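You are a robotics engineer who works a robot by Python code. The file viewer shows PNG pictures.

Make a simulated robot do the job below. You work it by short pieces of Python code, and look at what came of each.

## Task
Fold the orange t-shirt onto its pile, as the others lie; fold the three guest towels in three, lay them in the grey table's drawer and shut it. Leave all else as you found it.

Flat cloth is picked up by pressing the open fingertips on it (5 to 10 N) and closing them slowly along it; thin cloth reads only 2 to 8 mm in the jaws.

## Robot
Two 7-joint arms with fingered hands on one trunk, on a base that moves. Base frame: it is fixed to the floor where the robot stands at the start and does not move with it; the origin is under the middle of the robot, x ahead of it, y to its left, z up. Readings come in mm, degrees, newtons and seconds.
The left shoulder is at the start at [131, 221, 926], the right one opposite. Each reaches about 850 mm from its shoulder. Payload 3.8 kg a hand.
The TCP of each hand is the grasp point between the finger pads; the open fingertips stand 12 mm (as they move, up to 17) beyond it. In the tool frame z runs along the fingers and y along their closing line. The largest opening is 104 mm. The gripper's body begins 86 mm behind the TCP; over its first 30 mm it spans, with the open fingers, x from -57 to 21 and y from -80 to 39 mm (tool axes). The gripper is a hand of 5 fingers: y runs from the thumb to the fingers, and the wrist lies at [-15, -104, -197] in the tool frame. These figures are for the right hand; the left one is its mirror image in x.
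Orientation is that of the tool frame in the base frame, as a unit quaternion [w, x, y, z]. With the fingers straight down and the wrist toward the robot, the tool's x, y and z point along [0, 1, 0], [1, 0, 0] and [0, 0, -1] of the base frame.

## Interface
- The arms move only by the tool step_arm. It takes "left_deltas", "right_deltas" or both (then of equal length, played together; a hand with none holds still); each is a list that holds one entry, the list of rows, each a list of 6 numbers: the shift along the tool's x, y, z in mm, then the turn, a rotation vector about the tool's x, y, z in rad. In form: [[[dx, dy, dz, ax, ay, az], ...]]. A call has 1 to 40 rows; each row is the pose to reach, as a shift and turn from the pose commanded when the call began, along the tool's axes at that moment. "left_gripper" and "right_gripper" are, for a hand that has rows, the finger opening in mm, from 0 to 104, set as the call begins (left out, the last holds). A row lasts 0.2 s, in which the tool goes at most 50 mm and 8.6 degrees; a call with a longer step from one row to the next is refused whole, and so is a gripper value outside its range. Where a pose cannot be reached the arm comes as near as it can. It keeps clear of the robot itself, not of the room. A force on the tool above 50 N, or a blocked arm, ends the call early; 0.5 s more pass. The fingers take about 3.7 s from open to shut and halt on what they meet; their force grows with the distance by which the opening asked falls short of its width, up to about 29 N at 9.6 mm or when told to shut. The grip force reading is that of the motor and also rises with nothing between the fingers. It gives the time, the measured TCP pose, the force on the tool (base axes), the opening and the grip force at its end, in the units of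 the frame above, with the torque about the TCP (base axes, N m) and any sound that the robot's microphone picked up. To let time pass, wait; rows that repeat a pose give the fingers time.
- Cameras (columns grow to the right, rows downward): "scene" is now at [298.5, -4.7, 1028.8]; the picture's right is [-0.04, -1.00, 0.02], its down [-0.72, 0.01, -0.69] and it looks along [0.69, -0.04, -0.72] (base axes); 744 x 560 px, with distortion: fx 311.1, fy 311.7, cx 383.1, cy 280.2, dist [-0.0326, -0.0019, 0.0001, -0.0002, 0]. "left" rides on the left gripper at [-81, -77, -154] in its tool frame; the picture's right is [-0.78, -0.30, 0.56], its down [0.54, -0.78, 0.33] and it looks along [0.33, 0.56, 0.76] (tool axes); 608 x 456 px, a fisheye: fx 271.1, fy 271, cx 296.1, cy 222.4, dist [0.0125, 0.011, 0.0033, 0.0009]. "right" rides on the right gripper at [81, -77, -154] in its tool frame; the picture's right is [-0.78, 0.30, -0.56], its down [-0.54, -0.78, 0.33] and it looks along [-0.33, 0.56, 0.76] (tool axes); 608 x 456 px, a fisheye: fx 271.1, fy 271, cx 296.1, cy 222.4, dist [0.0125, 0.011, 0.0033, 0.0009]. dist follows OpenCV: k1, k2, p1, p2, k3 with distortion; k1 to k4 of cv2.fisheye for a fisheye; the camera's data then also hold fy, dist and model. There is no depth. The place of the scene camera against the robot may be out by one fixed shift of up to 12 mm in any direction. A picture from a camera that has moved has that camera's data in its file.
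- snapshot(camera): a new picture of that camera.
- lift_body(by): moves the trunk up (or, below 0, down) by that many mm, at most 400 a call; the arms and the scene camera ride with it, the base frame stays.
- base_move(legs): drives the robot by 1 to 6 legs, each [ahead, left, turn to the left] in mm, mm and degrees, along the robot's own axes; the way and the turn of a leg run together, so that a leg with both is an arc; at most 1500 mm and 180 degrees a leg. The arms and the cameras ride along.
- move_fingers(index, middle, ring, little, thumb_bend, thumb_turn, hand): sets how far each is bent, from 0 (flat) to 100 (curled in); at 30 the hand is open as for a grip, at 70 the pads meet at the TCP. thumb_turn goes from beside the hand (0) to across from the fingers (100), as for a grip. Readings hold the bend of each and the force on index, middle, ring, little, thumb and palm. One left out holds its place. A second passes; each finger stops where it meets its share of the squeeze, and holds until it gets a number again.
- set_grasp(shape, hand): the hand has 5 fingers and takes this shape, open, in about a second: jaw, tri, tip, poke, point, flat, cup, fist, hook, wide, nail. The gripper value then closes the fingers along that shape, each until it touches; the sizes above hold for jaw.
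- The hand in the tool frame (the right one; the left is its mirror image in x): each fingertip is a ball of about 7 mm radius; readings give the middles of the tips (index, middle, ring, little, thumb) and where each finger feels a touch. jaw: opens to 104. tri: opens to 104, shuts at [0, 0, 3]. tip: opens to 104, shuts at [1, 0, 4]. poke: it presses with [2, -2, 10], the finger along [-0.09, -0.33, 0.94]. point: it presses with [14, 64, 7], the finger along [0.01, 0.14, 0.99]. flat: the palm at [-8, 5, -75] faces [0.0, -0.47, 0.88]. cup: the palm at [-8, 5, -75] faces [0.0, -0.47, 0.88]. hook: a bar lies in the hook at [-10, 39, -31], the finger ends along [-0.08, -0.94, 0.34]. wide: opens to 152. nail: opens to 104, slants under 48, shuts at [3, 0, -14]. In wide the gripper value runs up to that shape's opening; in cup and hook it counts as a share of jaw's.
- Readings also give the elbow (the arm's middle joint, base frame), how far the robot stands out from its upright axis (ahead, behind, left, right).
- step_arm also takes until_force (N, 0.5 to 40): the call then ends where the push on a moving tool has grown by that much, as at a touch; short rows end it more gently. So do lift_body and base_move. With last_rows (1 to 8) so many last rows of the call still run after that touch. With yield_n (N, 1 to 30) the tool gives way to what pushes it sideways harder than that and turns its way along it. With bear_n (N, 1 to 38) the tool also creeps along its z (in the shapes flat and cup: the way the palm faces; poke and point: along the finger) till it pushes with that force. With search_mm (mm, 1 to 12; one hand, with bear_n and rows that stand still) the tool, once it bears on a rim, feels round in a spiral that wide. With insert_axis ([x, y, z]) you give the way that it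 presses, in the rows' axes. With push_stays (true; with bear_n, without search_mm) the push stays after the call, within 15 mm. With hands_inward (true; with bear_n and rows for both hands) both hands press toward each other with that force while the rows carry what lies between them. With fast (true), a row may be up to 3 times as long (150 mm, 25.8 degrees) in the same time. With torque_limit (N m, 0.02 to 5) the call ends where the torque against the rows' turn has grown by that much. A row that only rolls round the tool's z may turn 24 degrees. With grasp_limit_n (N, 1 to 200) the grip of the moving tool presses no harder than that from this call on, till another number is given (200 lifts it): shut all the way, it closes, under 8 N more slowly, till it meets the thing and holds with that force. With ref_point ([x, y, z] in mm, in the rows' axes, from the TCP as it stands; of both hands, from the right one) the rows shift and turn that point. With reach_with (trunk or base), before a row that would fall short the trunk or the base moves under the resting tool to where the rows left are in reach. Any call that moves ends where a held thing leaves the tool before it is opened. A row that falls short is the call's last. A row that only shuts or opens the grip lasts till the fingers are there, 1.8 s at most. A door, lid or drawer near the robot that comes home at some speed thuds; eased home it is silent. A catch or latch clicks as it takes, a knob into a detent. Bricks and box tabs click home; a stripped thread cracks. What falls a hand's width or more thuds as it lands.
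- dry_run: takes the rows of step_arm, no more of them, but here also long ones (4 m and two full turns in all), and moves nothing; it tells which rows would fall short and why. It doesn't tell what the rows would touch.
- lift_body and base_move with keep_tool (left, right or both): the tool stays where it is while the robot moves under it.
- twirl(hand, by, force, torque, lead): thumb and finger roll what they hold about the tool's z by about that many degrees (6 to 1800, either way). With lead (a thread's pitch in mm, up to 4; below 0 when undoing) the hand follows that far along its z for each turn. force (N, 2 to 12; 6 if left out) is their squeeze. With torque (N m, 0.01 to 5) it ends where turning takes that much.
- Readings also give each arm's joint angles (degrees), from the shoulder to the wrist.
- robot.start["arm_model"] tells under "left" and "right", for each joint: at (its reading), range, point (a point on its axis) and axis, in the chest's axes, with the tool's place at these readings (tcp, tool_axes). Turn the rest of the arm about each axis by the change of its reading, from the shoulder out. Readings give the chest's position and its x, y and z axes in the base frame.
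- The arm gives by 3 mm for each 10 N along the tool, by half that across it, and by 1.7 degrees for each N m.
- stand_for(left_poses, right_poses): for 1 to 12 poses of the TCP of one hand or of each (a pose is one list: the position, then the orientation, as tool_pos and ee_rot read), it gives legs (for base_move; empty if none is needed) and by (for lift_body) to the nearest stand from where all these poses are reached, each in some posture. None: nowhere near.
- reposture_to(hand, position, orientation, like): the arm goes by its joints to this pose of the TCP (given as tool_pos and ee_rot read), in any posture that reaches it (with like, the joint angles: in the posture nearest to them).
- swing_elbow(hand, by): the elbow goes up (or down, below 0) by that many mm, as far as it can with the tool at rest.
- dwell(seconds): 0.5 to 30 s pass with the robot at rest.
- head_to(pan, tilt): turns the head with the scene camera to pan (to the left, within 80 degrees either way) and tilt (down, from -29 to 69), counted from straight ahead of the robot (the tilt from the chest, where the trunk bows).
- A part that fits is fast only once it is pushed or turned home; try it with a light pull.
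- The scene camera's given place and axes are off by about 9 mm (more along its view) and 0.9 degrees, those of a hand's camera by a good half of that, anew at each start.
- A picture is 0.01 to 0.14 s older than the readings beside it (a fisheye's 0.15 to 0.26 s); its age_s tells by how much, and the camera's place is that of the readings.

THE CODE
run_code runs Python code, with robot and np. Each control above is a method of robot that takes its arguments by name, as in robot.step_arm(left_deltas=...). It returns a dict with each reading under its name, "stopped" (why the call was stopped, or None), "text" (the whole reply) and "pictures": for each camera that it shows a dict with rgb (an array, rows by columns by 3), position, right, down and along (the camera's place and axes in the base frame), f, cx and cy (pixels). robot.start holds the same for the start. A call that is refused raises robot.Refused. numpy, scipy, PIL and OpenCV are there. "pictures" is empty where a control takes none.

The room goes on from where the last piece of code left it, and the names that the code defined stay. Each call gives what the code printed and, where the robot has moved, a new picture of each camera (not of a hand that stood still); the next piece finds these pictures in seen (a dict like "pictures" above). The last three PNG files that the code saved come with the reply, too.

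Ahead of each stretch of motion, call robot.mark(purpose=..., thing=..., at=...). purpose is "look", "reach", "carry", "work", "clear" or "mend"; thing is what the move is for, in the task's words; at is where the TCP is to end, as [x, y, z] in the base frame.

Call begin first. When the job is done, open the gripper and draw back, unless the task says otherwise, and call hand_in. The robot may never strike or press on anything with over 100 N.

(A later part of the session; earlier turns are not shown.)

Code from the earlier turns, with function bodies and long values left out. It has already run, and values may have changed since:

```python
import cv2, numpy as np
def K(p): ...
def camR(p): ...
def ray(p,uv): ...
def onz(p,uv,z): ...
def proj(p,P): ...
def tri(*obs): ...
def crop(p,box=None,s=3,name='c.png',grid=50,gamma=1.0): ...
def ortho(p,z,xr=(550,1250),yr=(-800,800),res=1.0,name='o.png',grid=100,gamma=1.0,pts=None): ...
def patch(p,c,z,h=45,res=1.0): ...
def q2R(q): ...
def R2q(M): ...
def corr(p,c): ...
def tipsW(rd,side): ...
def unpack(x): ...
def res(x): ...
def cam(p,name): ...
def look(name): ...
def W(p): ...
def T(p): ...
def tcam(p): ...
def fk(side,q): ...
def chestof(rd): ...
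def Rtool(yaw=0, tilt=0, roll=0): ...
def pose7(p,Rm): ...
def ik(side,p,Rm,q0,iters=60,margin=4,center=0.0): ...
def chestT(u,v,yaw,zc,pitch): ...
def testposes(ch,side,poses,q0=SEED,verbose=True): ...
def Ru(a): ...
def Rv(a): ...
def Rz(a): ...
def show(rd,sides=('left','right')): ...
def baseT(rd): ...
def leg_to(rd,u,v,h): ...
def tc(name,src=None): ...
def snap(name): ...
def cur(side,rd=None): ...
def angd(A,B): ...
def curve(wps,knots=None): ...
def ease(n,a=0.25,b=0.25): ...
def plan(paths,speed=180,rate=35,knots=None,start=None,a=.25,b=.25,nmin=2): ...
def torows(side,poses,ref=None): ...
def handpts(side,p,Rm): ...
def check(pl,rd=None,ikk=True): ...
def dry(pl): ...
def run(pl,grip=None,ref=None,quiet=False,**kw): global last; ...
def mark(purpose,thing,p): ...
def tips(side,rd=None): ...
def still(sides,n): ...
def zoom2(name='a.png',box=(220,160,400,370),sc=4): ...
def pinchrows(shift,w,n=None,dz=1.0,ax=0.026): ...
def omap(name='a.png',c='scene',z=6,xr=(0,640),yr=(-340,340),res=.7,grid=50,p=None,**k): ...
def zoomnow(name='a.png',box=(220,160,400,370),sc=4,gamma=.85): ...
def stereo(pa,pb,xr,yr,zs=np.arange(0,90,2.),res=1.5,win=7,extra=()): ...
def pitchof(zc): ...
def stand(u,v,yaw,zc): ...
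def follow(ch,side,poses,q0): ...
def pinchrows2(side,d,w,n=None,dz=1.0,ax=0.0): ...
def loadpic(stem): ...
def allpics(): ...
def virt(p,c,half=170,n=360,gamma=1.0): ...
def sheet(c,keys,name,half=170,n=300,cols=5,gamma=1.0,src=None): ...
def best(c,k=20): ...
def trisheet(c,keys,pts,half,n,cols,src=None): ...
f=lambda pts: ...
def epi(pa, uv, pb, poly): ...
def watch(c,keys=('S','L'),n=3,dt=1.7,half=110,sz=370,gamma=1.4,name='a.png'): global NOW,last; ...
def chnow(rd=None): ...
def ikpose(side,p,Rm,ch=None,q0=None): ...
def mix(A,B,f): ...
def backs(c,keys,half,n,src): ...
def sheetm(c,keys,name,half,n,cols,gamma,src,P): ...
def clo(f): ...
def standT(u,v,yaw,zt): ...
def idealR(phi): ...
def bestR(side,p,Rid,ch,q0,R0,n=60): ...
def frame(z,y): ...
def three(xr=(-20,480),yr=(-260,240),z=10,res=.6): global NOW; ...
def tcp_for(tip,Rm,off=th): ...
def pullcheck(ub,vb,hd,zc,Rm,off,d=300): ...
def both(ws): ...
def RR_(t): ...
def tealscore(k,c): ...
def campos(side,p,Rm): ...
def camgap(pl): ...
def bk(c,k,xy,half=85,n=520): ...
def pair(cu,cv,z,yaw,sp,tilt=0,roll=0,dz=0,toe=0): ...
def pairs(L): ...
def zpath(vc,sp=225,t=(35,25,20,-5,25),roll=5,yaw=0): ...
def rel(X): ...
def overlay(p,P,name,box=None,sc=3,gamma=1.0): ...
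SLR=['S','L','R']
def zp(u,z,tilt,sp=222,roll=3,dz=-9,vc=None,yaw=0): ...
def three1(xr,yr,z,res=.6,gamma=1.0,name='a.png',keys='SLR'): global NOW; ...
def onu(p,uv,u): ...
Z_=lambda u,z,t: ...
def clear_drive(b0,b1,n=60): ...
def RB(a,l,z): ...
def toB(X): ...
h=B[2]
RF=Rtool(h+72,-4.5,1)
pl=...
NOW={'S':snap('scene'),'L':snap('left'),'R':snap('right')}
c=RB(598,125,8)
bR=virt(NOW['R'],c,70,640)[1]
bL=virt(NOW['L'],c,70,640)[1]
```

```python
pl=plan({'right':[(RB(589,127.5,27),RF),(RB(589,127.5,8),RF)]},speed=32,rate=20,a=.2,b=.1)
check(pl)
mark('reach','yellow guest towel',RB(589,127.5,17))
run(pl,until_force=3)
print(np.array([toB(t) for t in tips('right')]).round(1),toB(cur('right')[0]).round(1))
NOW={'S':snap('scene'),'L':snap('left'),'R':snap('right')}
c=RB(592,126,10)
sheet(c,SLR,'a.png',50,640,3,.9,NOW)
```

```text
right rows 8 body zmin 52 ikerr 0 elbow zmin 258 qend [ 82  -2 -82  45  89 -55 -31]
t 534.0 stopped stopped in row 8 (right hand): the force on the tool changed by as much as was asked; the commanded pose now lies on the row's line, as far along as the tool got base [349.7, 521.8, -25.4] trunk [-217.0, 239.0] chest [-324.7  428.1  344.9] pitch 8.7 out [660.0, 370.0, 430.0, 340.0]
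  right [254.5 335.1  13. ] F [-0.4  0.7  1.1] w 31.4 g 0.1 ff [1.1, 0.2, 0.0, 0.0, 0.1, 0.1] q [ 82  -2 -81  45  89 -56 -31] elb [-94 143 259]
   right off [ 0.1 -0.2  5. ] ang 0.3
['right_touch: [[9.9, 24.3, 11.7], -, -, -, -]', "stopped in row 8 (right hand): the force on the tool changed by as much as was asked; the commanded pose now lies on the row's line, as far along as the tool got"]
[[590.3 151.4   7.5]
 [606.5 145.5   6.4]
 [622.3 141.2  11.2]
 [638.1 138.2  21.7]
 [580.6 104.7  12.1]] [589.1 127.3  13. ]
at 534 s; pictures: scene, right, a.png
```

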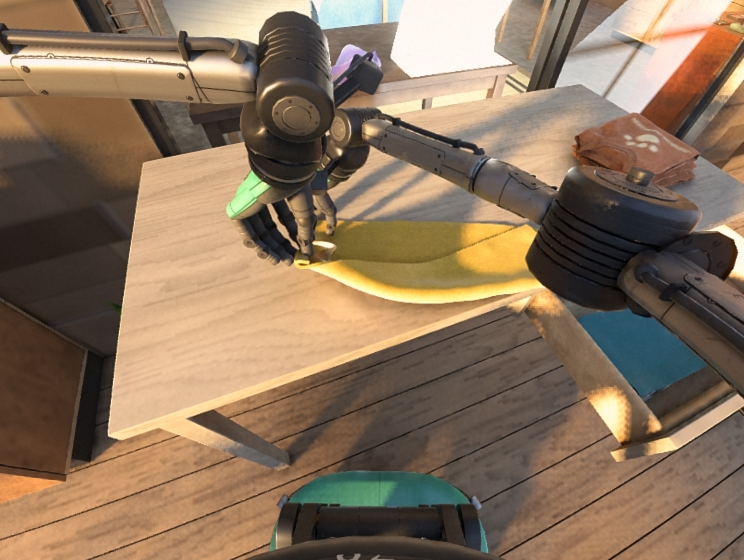

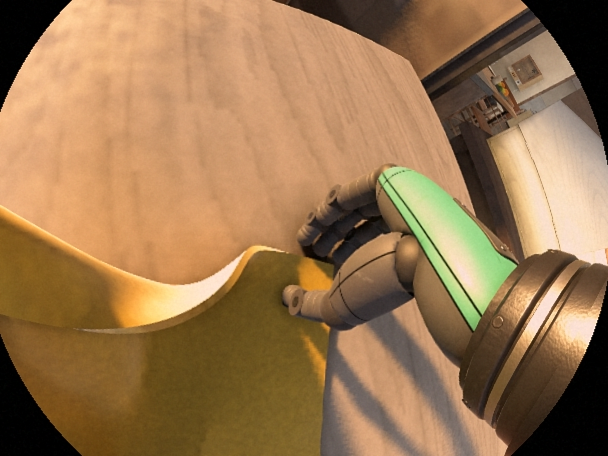

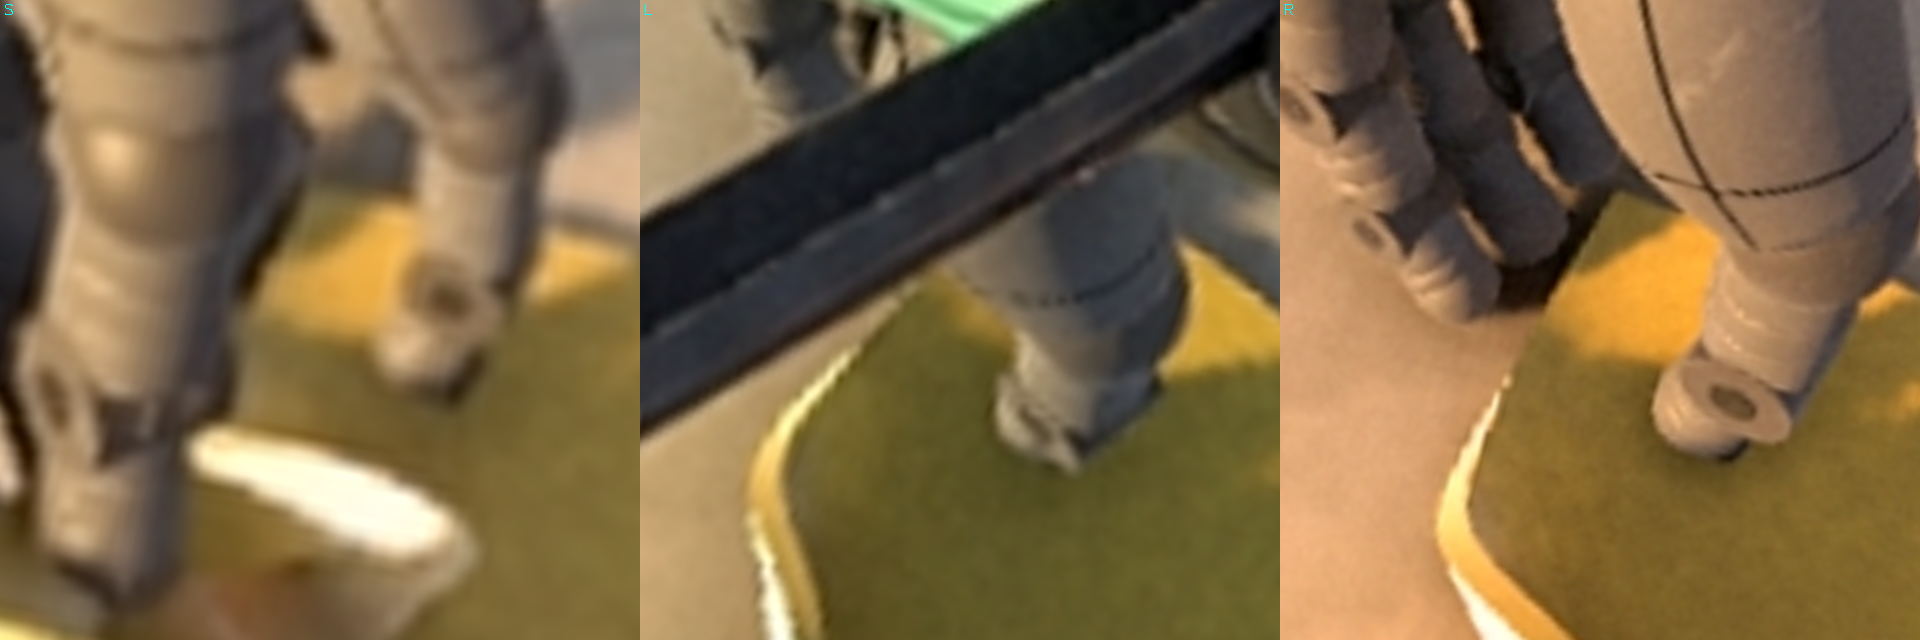

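```python
ax=[0,0,.01,.03,.06,.09,.095,.095,.095]
rr=[[0.,-4.*min(1,(i+1)/4),1.2,ax[i],0.,0.] for i in range(9)]
mark('work','yellow guest towel',RB(588,123,13))
last=robot.step_arm(right_deltas=[rr],right_gripper=0,bear_n=6);show(last,('right',))
NOW={'S':snap('scene'),'L':snap('left'),'R':snap('right')}
sheet(c,SLR,'a.png',50,640,3,.9,NOW)
```

```text
t 536.3 stopped None base [349.6, 521.7, -25.4] trunk [-217.0, 239.0] chest [-324.9  428.   344.8] pitch 8.6 out [660.0, 370.0, 430.0, 340.0]
  right [251.4 331.3  11.5] F [-0.9 -0.8  4.9] w 0.0 g 28.6 ff [0.0, 0.0, 0.1, 0.0, 0.0, 0.1] q [ 83  -6 -82  38  88 -61 -32] elb [-87 164 268]
at 537 s; pictures: scene, right, a.png
```

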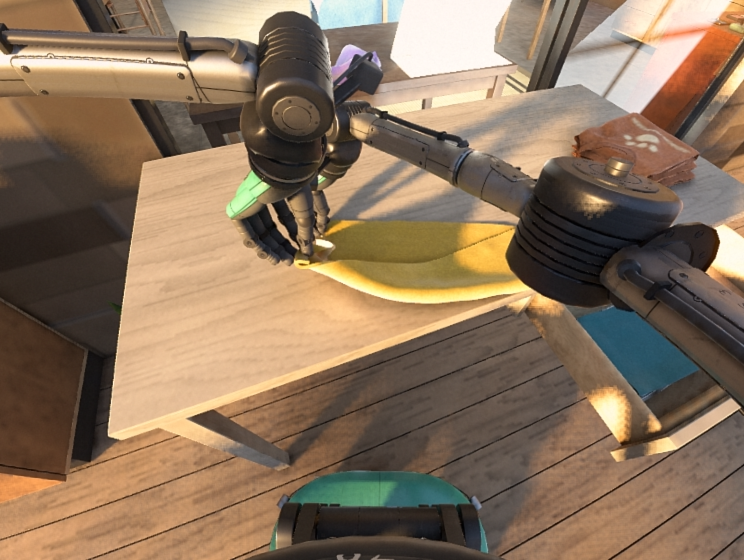

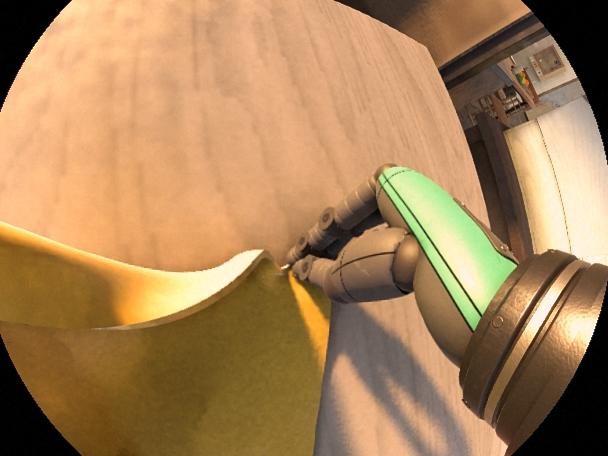

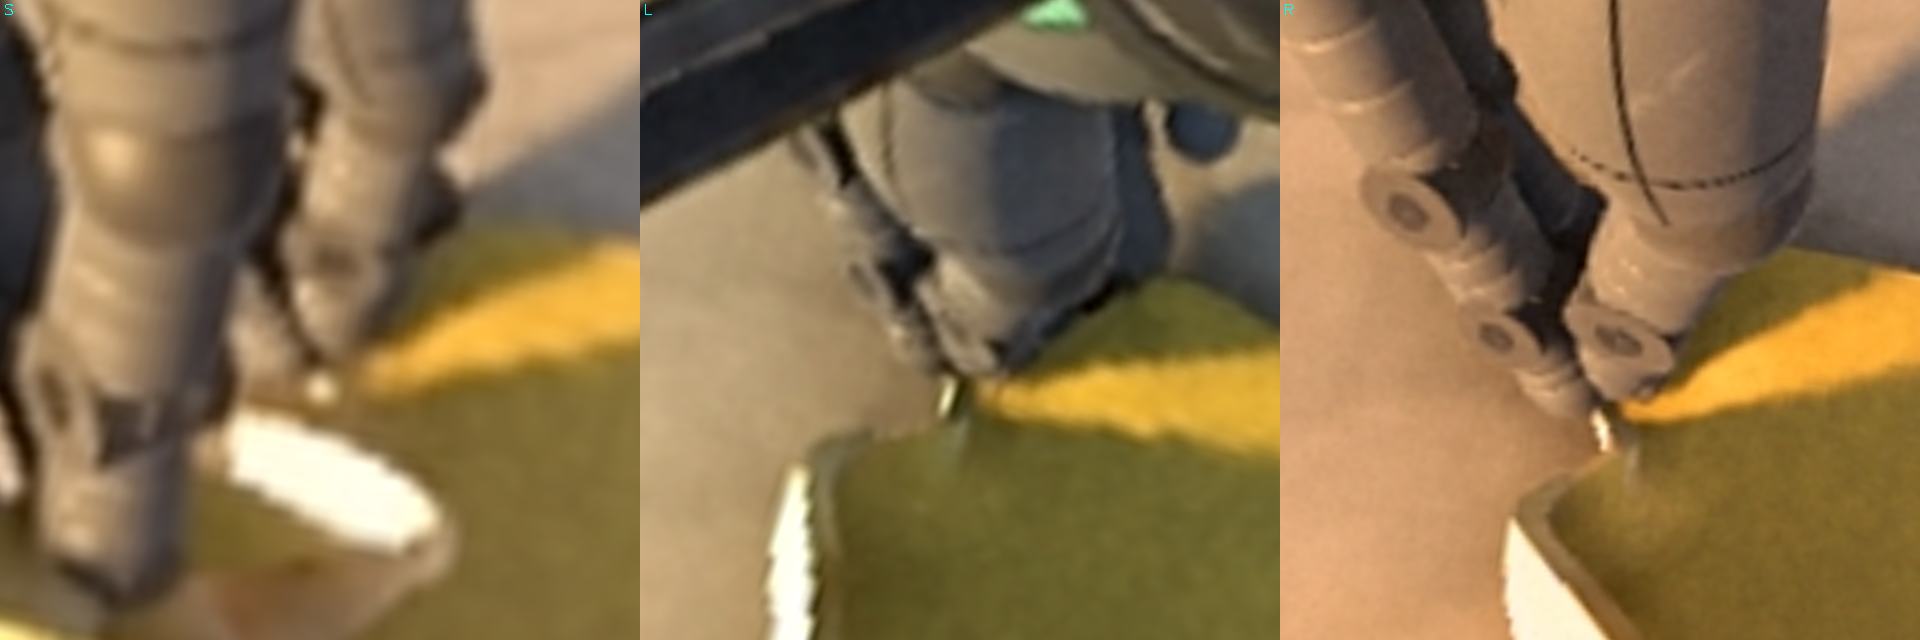

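```python
def pairB(a,l,z,yaw,sp,tilt=0,roll=0,dz=0):
    p=RB(a,l,z);return dict(cu=p[0],cv=p[1],z=z,yaw=h+yaw,sp=sp,tilt=tilt,roll=roll,dz=dz)
e_=pair(**pairB(520,70,200,48,218,0,6))
w={'left':[(RB(437,118,160),Rtool(h+56,-9,-2)),e_[0]],'right':[(RB(595,95,75),Rtool(h+68,-6,3)),e_[1]]}
pl=plan(w,speed=120,rate=30,a=.35,b=.3)
check(pl);print(round(camgap(pl)),[round(np.linalg.norm(a[0]-b[0])) for a,b in zip(pl['left'],pl['right'])])
mark('carry','yellow guest towel',e_[1][0])
run(pl)
NOW={'S':snap('scene'),'L':snap('left'),'R':snap('right')}
zoomnow('a.png')
```

```text
left rows 14 body zmin 177 ikerr 0 elbow zmin 400 qend [ 123   45 -103  129   74 -103  130]
right rows 14 body zmin 54 ikerr 0 elbow zmin 268 qend [ 94  28 -75  78  88 -65   3]
65 [199, 196, 191, 186, 181, 179, 179, 181, 186, 193, 202, 209, 215, 218]
t 540.0 stopped None base [349.7, 521.8, -25.4] trunk [-217.0, 239.0] chest [-324.5  428.2  345. ] pitch 8.7 out [670.0, 370.0, 460.0, 410.0]
  left [120.5 404.5 199.4] F [-0.1  0.1 -0.6] w 0.0 g 29.3 ff [0.0, 0.0, 0.0, 0.0, 0.0, 0.0] q [ 122   44 -102  129   74 -104  130] elb [ 58 714 423]
  right [218.6 209.6 197.8] F [-0.1  0.4 -0.1] w 0.0 g 2.8 ff [0.0, 0.1, 0.0, 0.1, 0.0, 0.0] q [ 96  28 -76  78  89 -64   3] elb [-156    5  332]
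   left off [ 0.  -0.1 -0.6] ang 0.3
   right off [ 0.7  0.1 -2.2] ang 0.2
at 540 s; pictures: scene, right, left, a.png
```

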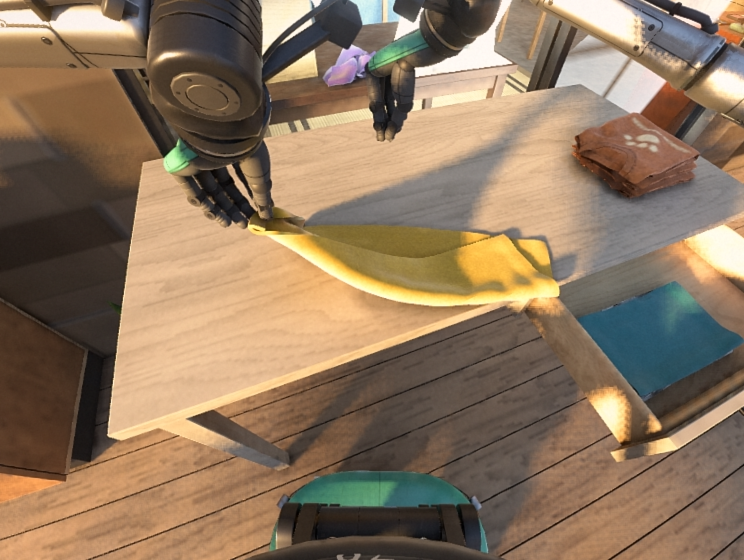

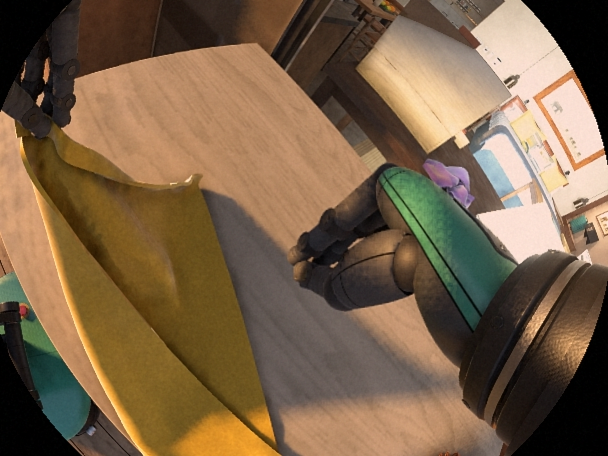

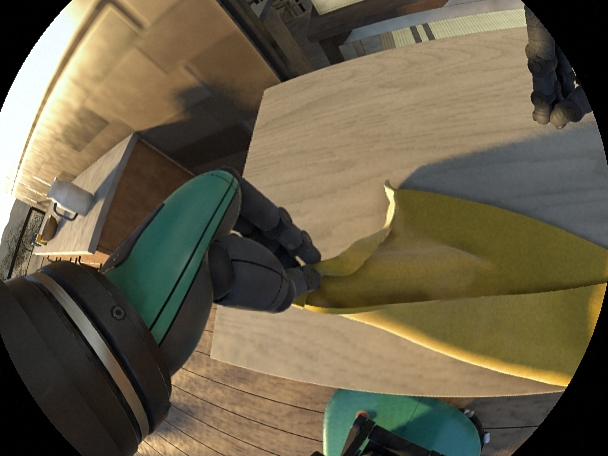

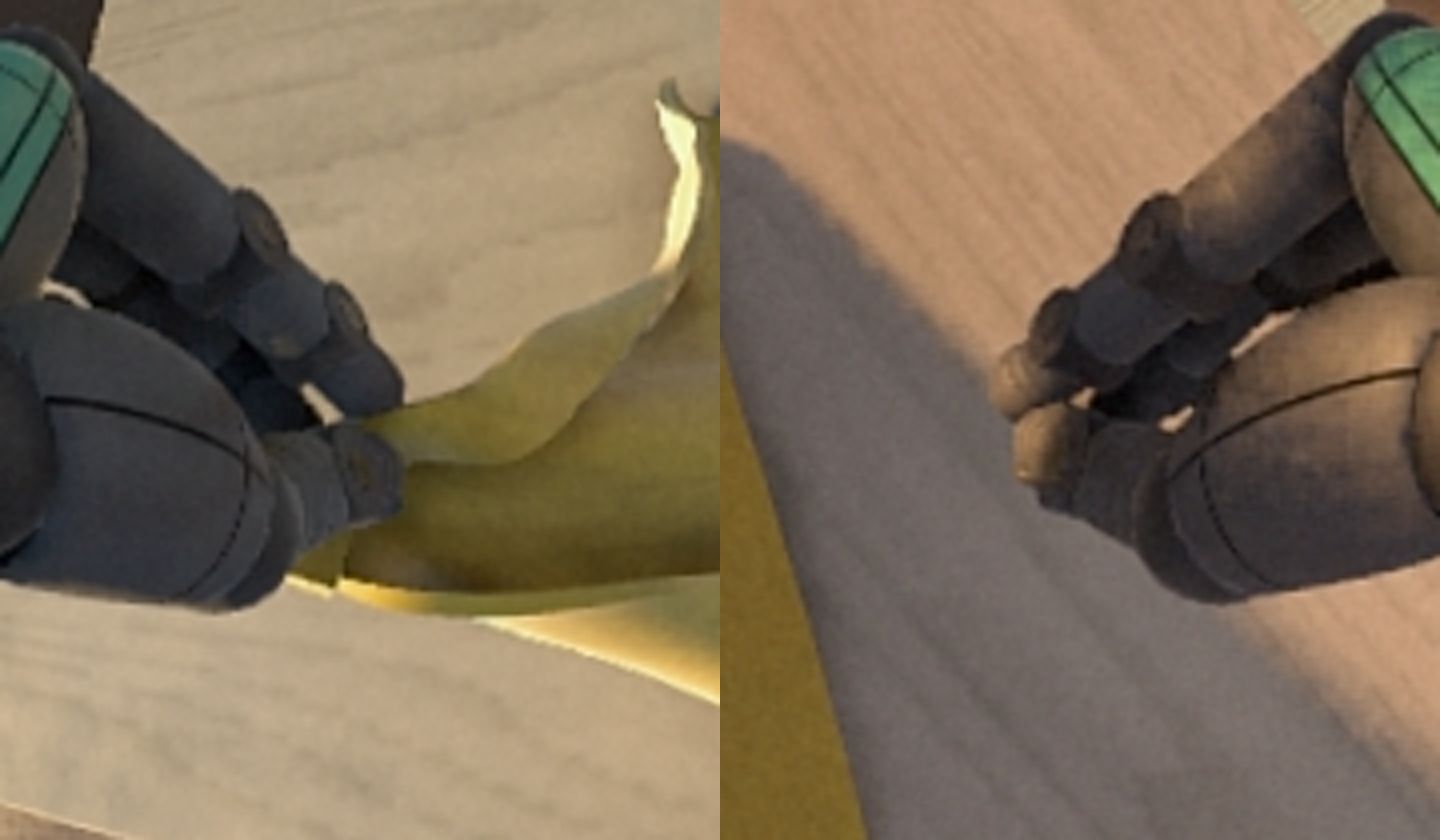

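```python
X,e=tri((NOW['L'],(387,181)),(NOW['R'],(199,174)));print(toB(X).round(),e)
c=X+0
sheet(c,SLR,'a.png',75,640,3,.9,NOW)
for k in 'SLR': print(k,toB(NOW[k]['position']).round())
```

```text
[596. 171.  42.] [1.2, 1.2]
S [158.   3. 442.]
L [434.  48. 364.]
R [498. -18. 355.]
at 540 s; pictures: a.png
```

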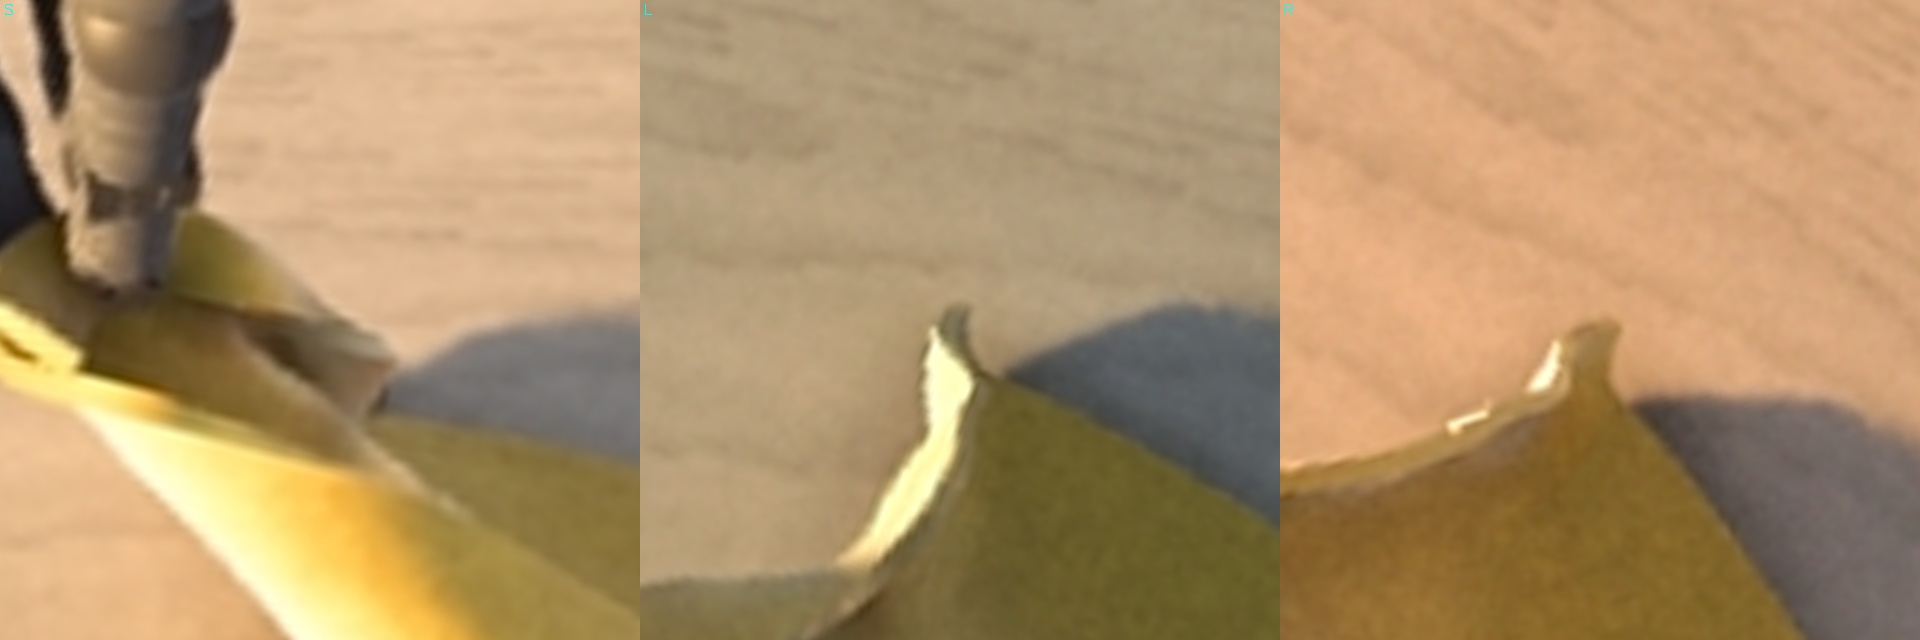

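```python
for nm,pts in [('tip',[(397,360),(968,306),(1618,322)]),('tip LR',[(968,306),(1618,322)]),('tip SR',[(397,360),(1618,322)]),('tip SL',[(397,360),(968,306)]),('foot',[(375,412),(992,374),(1622,405)]),('foot LR',[(992,374),(1622,405)]),('k',[(375,345),(974,378),(1566,375)])]:
    X,e=trisheet(c,SLR,pts,75,640,3,NOW);print(nm,toB(X).round(),e)
bR=virt(NOW['R'],c,75,640)[1];bL=virt(NOW['L'],c,75,640)[1];bS=virt(NOW['S'],c,75,640)[1]
polyS=[bS(*x) for x in [(397,360),(370,345),(330,320),(290,316),(230,310),(165,292)]]
for q in [(335,385),(330,430),(310,480),(270,535),(235,575)]: print('L',toB(epi(NOW['L'],bL(*q),NOW['S'],polyS)[0]).round(),epi(NOW['L'],bL(*q),NOW['S'],polyS)[1])
for q in [(285,375),(270,398),(220,425),(150,455),(70,482)]: print('R',toB(epi(NOW['R'],bR(*q),NOW['S'],polyS)[0]).round(),epi(NOW['R'],bR(*q),NOW['S'],polyS)[1])
for q in [(342,405),(400,500),(470,590)]: print('long',toB(onz(NOW['R'],bR(*q),5)[0]).round())
sheet(c,['L','R'],'a.png',40,800,2,.7,NOW)
```

```text
tip [598. 164.  41.] [13.1, 8.2, 4.9]
tip LR [603. 174.  35.] [1.1, 1.1]
tip SR [596. 158.  43.] [8.9, 8.9]
tip SL [602. 164.  34.] [10.6, 10.6]
foot [598. 161.  17.] [3.8, 3.9, 1.2]
foot LR [599. 163.  17.] [2.1, 2.1]
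k [579. 153.  55.] [1.9, 1.4, 0.5]
L [578. 153.  55.] [0.0, 0.0]
L [563. 144.  67.] [0.0, 0.0]
L [545. 135.  83.] [0.0, 0.0]
L [525. 128. 102.] [0.0, 0.0]
L [511. 124. 115.] [0.0, 0.0]
R [579. 154.  55.] [0.1, 0.1]
R [572. 148.  59.] [0.0, 0.0]
R [557. 139.  72.] [0.1, 0.1]
R [539. 132.  87.] [0.9, 0.9]
R [522. 126. 103.] [1.6, 1.6]
long [601. 168.   5.]
long [601. 137.   5.]
long [604. 109.   5.]
at 540 s; pictures: a.png
```

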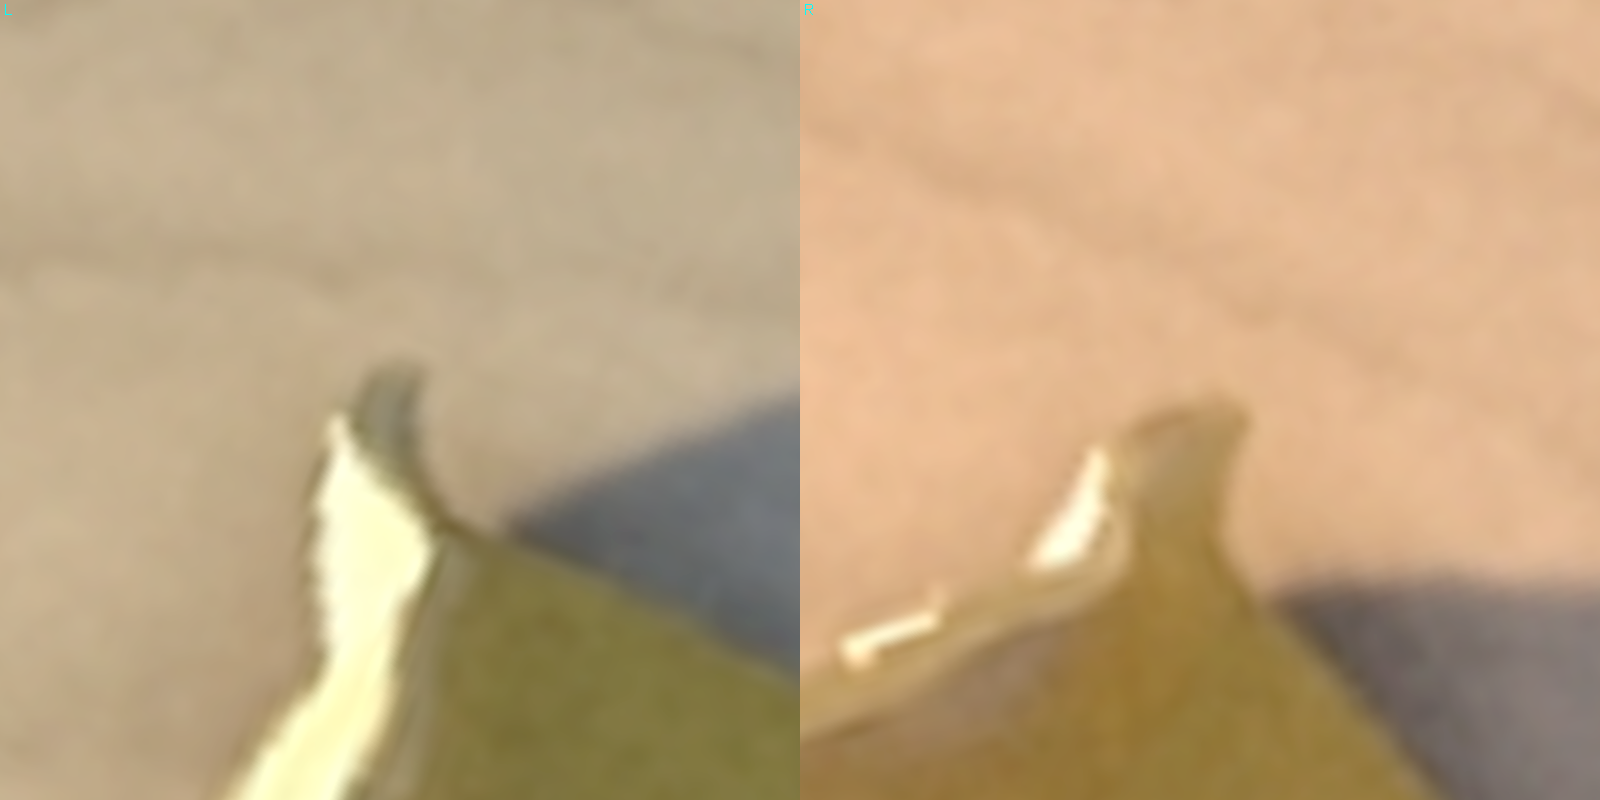

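```python
RF=Rtool(h+76,-3,0)
pl=plan({'right':[(RB(592,90,150),Rtool(h+65,-2,3)),(RB(578,158,88),RF)]},speed=120,rate=30,a=.3,b=.4)
check(pl);print([round(np.linalg.norm(campos('left',*cur('left'))-campos('right',*b))) for b in pl['right']])
e,q,el=ikpose('right',RB(578,160,35),RF,chnow(),last['right_joint angles']);print(round(e),q.round())
mark('mend','yellow guest towel',RB(578,158,88))
run(pl,grip={'right':50})
NOW0=NOW
NOW={'S':snap('scene'),'L':snap('left'),'R':snap('right')}
sheet(c,SLR,'a.png',75,640,3,.8,NOW)
```

```text
right rows 12 body zmin 135 ikerr 0 elbow zmin 293 qend [ 88  -3 -80  49  91 -60 -29]
[85, 80, 73, 70, 72, 79, 91, 105, 119, 130, 138, 142]
0 [ 82.  -5. -77.  45.  86. -58. -33.]
t 543.0 stopped None base [349.7, 521.8, -25.4] trunk [-217.0, 239.0] chest [-324.6  428.4  345. ] pitch 8.7 out [640.0, 370.0, 460.0, 340.0]
  right [255.1 368.9  87.9] F [-0.1  0.2 -0.2] w 49.8 g 0.1 ff [0.1, 0.1, 0.1, 0.0, 0.0, 0.0] q [ 90  -3 -84  49  95 -59 -29] elb [-85 142 300]
   right off [-0.3  1.2 -0.1] ang 0.3
at 543 s; pictures: scene, right, a.png
```

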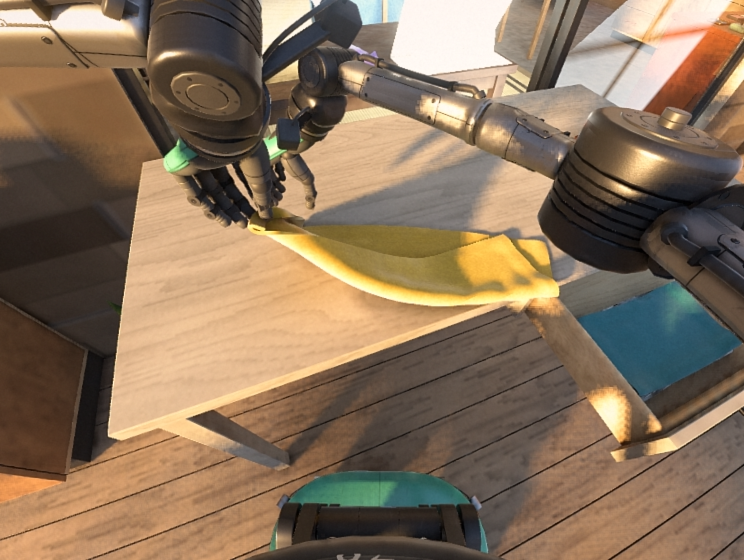

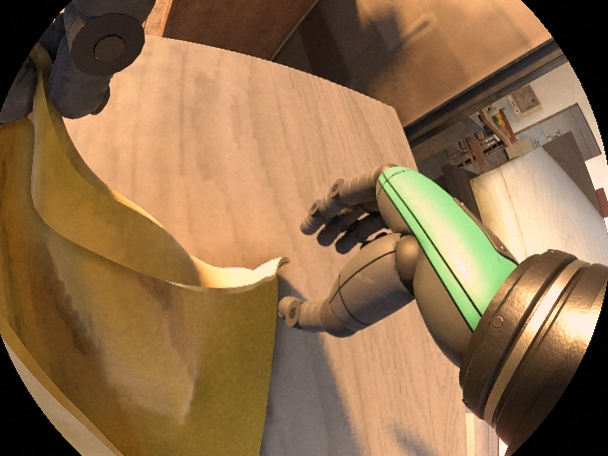

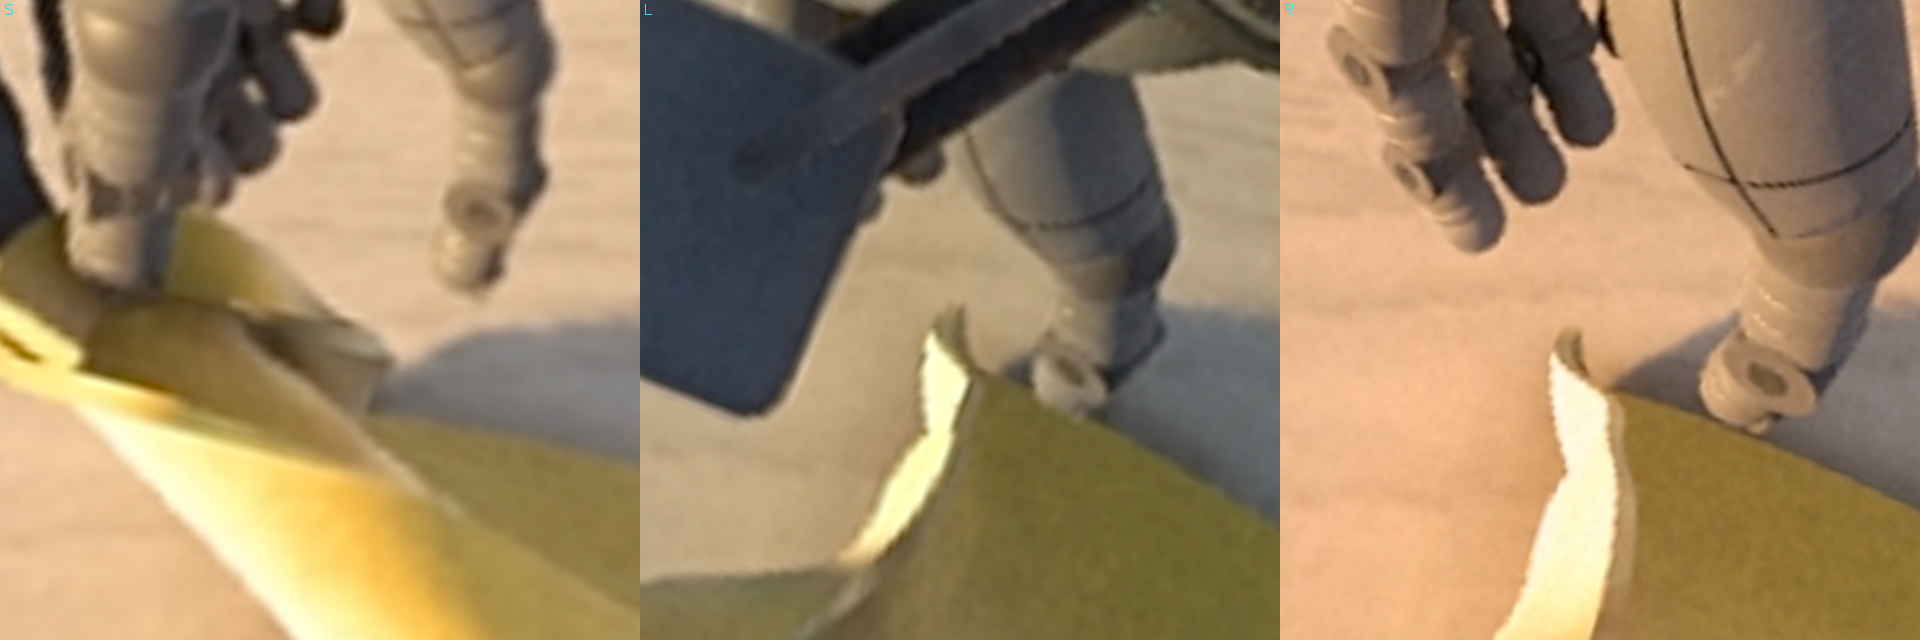

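```python
b0=virt(NOW0['R'],c,40,800)[1];b1=virt(NOW['R'],c,75,640)[1];b0w=virt(NOW0['R'],c,75,640)[1]
X,e=tri((NOW0['R'],b0(445,405)),(NOW['R'],b1(298,328)));print('tip',toB(X).round(),e)
X,e=tri((NOW0['R'],b0(320,500)),(NOW['R'],b1(325,395)));print('k',toB(X).round(),e)
poly=[b0w(*x) for x in [(338,322),(300,335),(287,360),(283,385),(265,402),(220,425),(150,455),(70,482),(0,498)]]
for q in [(298,328),(305,368),(328,395),(345,450),(348,520),(340,600)]: print('edge',toB(epi(NOW['R'],b1(*q),NOW0['R'],poly)[0]).round(),epi(NOW['R'],b1(*q),NOW0['R'],poly)[1])
poly=[b0w(*x) for x in [(338,322),(332,350),(330,380),(342,405),(400,500),(470,590)]]
for q in [(300,345),(312,378),(345,393),(450,425)]: print('long',toB(epi(NOW['R'],b1(*q),NOW0['R'],poly)[0]).round(),epi(NOW['R'],b1(*q),NOW0['R'],poly)[1])
print(np.array([toB(t) for t in tips('right')]).round(1))
```

```text
tip [609. 185.  13.] [0.9, 0.9]
k [581. 162.  42.] [2.7, 2.7]
edge [604. 182.  20.] [0.0, 0.0]
edge [587. 171.  33.] [0.0, 0.0]
edge [581. 161.  39.] [0.0, 0.0]
edge [561. 146.  60.] [0.1, 0.1]
edge [541. 135.  80.] [0.1, 0.1]
edge [523. 127.  97.] [0.0, 0.0]
long [606. 183.   8.] [0.0, 0.0]
long [603. 178.  -1.] [0.0, 0.0]
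long [601. 167.   3.] [0.0, 0.0]
long [595. 135.  25.] [0.0, 0.0]
[[578.9 191.5  82. ]
 [594.8 187.   82.2]
 [611.2 184.2  85.5]
 [627.6 182.9  97.9]
 [568.5 127.5  86. ]]
at 543 s; pictures: none, as the robot has not moved
```

```python
pl=plan({'right':[(RB(581,166,55),RF),(RB(581,169,22),RF)]},speed=70,rate=30,a=.3,b=.4)
check(pl)
mark('reach','yellow guest towel',RB(581,169,22))
run(pl)
NOW={'S':snap('scene'),'L':snap('left'),'R':snap('right')}
c=RB(581,169,22)
sheet(c,SLR,'a.png',55,640,3,.8,NOW)
```

```text
right rows 7 body zmin 69 ikerr 0 elbow zmin 271 qend [ 84  -9 -85  38  95 -54 -36]
t 545.3 stopped None base [349.7, 521.8, -25.4] trunk [-217.0, 239.0] chest [-324.6  428.2  345.1] pitch 8.7 out [650.0, 370.0, 460.0, 340.0]
  right [262.2 375.3  22. ] F [-0.2  0.4 -0.2] w 49.8 g 0.1 ff [0.1, 0.1, 0.0, 0.1, 0.1, 0.0] q [ 84  -9 -84  38  94 -55 -36] elb [-85 176 270]
   right off [-0.  -1.6  0. ] ang 0.3
at 545 s; pictures: scene, right, a.png
```

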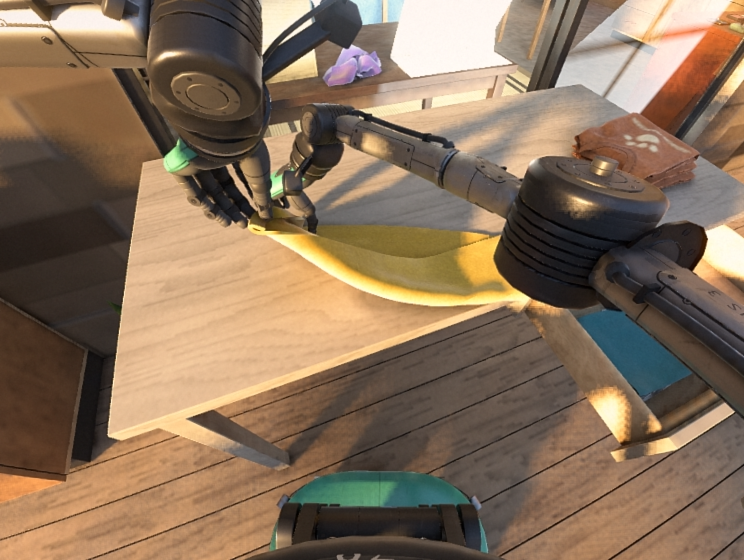

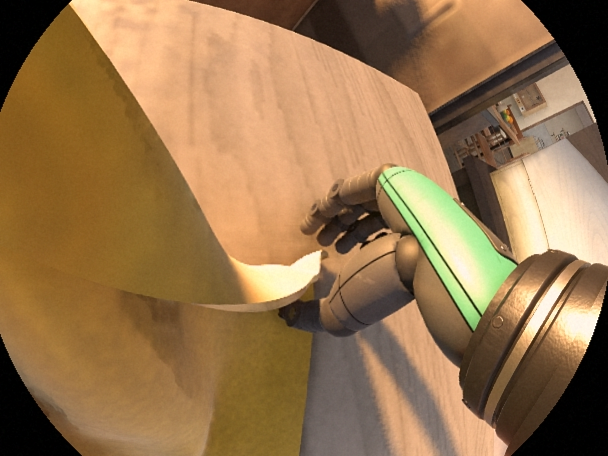

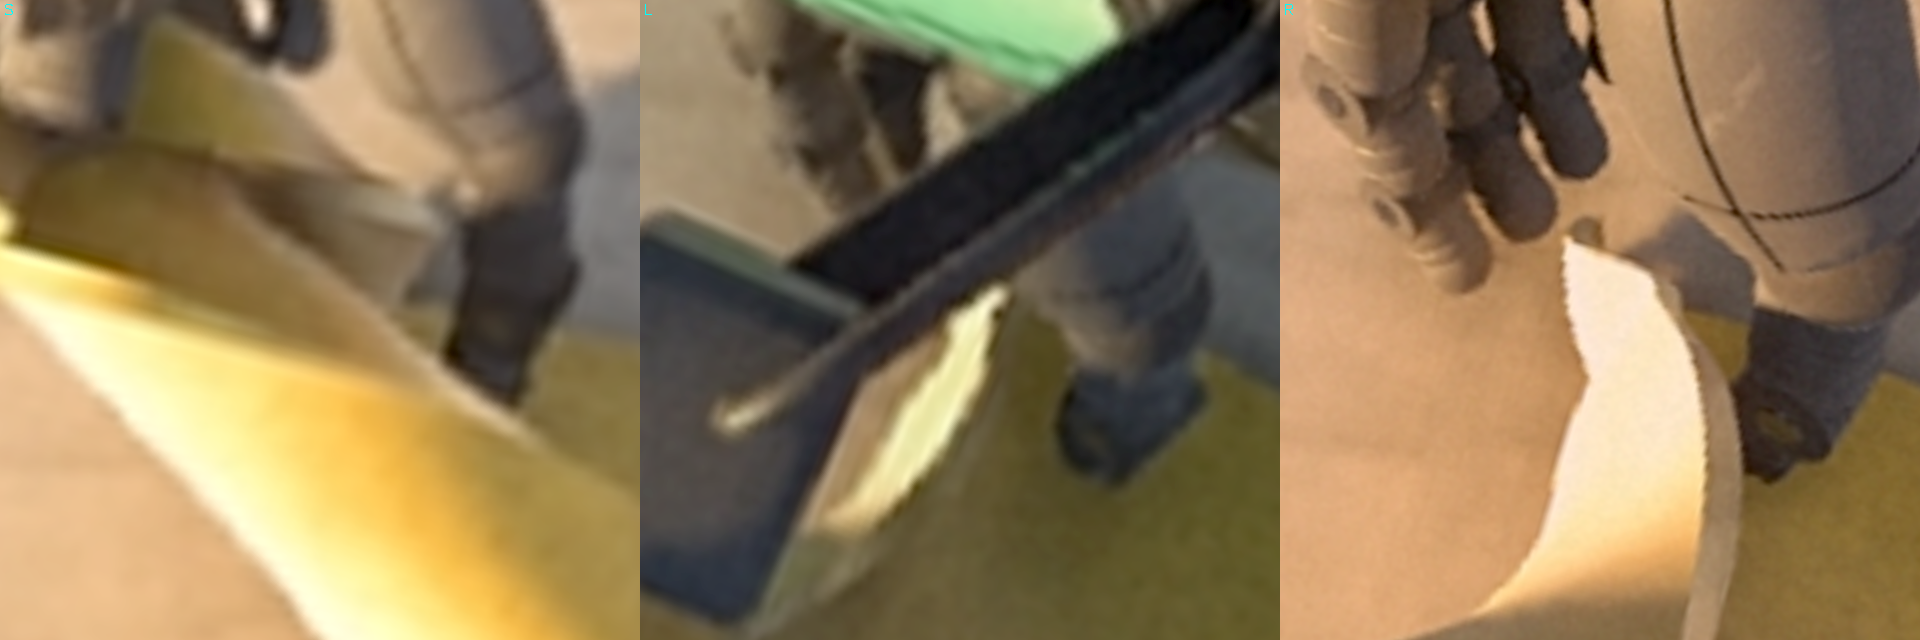

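```python
mark('work','yellow guest towel',RB(580,168,20))
last=robot.step_arm(right_deltas=[[[0.5,0,1.,0,0,0],[1.,0,2.,0,0,0]]+[[1.,0,2.,0,0,0]]*9],right_gripper=0);show(last,('right',))
NOW={'S':snap('scene'),'L':snap('left'),'R':snap('right')}
sheet(c,SLR,'a.png',55,640,3,.8,NOW)
```

```text
t 547.9 stopped None base [349.7, 521.8, -25.4] trunk [-217.0, 239.0] chest [-324.5  428.2  345.1] pitch 8.7 out [650.0, 370.0, 460.0, 340.0]
  right [261.3 376.5  20.1] F [-0.1  0.3 -0.2] w 0.0 g 28.2 ff [0.0, 0.0, 0.0, 0.1, 0.0, 0.0] q [ 84  -9 -84  38  93 -55 -36] elb [-86 176 269]
at 548 s; pictures: scene, right, a.png
```

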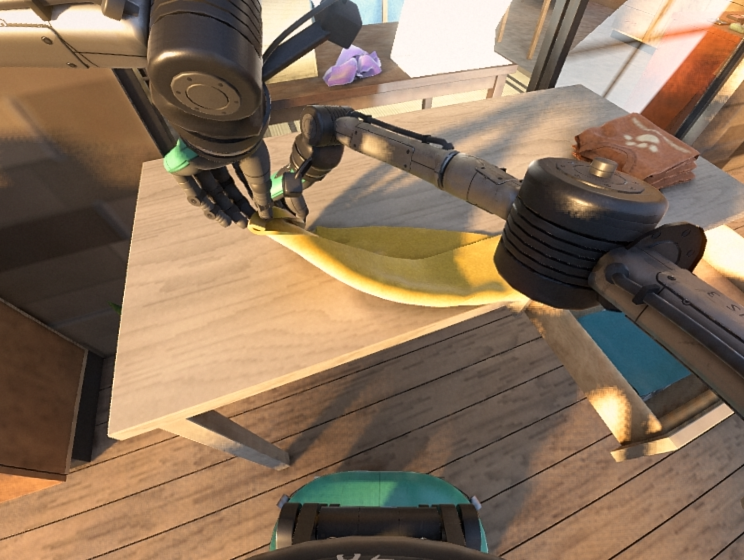

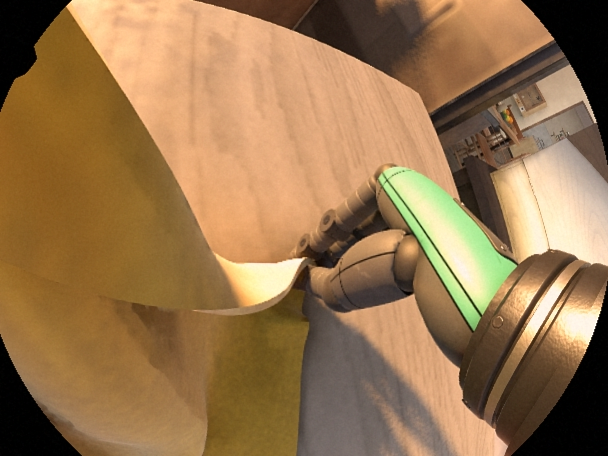

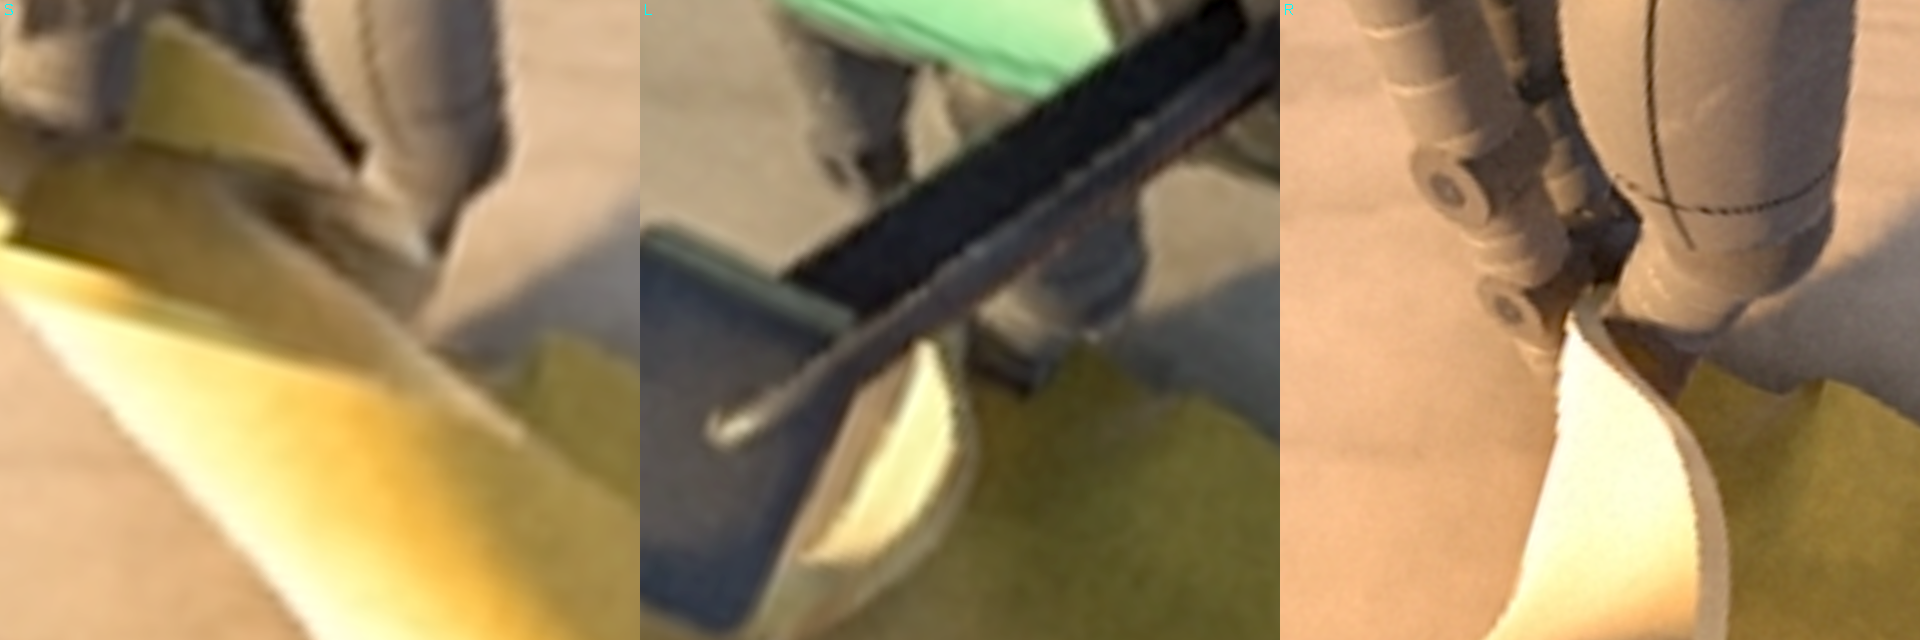

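```python
e1=pair(**pairB(520,72,215,46,220,0,7));e2=pair(**pairB(475,25,380,20,222,8,6));e3=pair(**pairB(425,0,515,0,222,15,4))
w={'left':[(RB(436,150,205),Rtool(h+48,0,-7)),e1[0],e2[0],e3[0]],'right':[(RB(592,110,85),Rtool(h+68,-3,4)),e1[1],e2[1],e3[1]]}
pl=plan(w,speed=170,rate=30,a=.2,b=.3,knots=None)
check(pl);print(round(camgap(pl)),[round(np.linalg.norm(a[0]-b[0])) for a,b in zip(pl['left'],pl['right'])])
print([round(np.linalg.norm(campos('right',*b)-a[0])) for a,b in zip(pl['left'],pl['right'])])
dry(pl)
```

```text
left rows 25 body zmin 245 ikerr 0 elbow zmin 423 qend [144  46 -77 109  90 -97  65]
right rows 25 body zmin 71 ikerr 0 elbow zmin 270 qend [ 137   45  -69  109   86 -101   64]
82 [228, 226, 221, 219, 217, 219, 224, 230, 236, 240, 239, 237, 234, 231, 228, 225, 222, 219, 218, 218, 219, 220, 221, 221, 222]
[60, 67, 71, 81, 95, 109, 126, 143, 158, 169, 174, 178, 183, 189, 195, 201, 205, 209, 214, 219, 223, 227, 230, 232, 233]
every row is in reach
left fingertips at the last pose, as now bent (base frame): [[786.0, 431.0, 1312.0], [793.0, 447.0, 1310.0], [793.0, 464.0, 1311.0], [798.0, 479.0, 1323.0], [774.0, 444.0, 1309.0]]
right fingertips at the last pose, as now bent (base frame): [[690.0, 244.0, 1310.0], [680.0, 229.0, 1309.0], [672.0, 215.0, 1311.0], [664.0, 201.0, 1322.0], [677.0, 245.0, 1308.0]]
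at 548 s; pictures: scene
```

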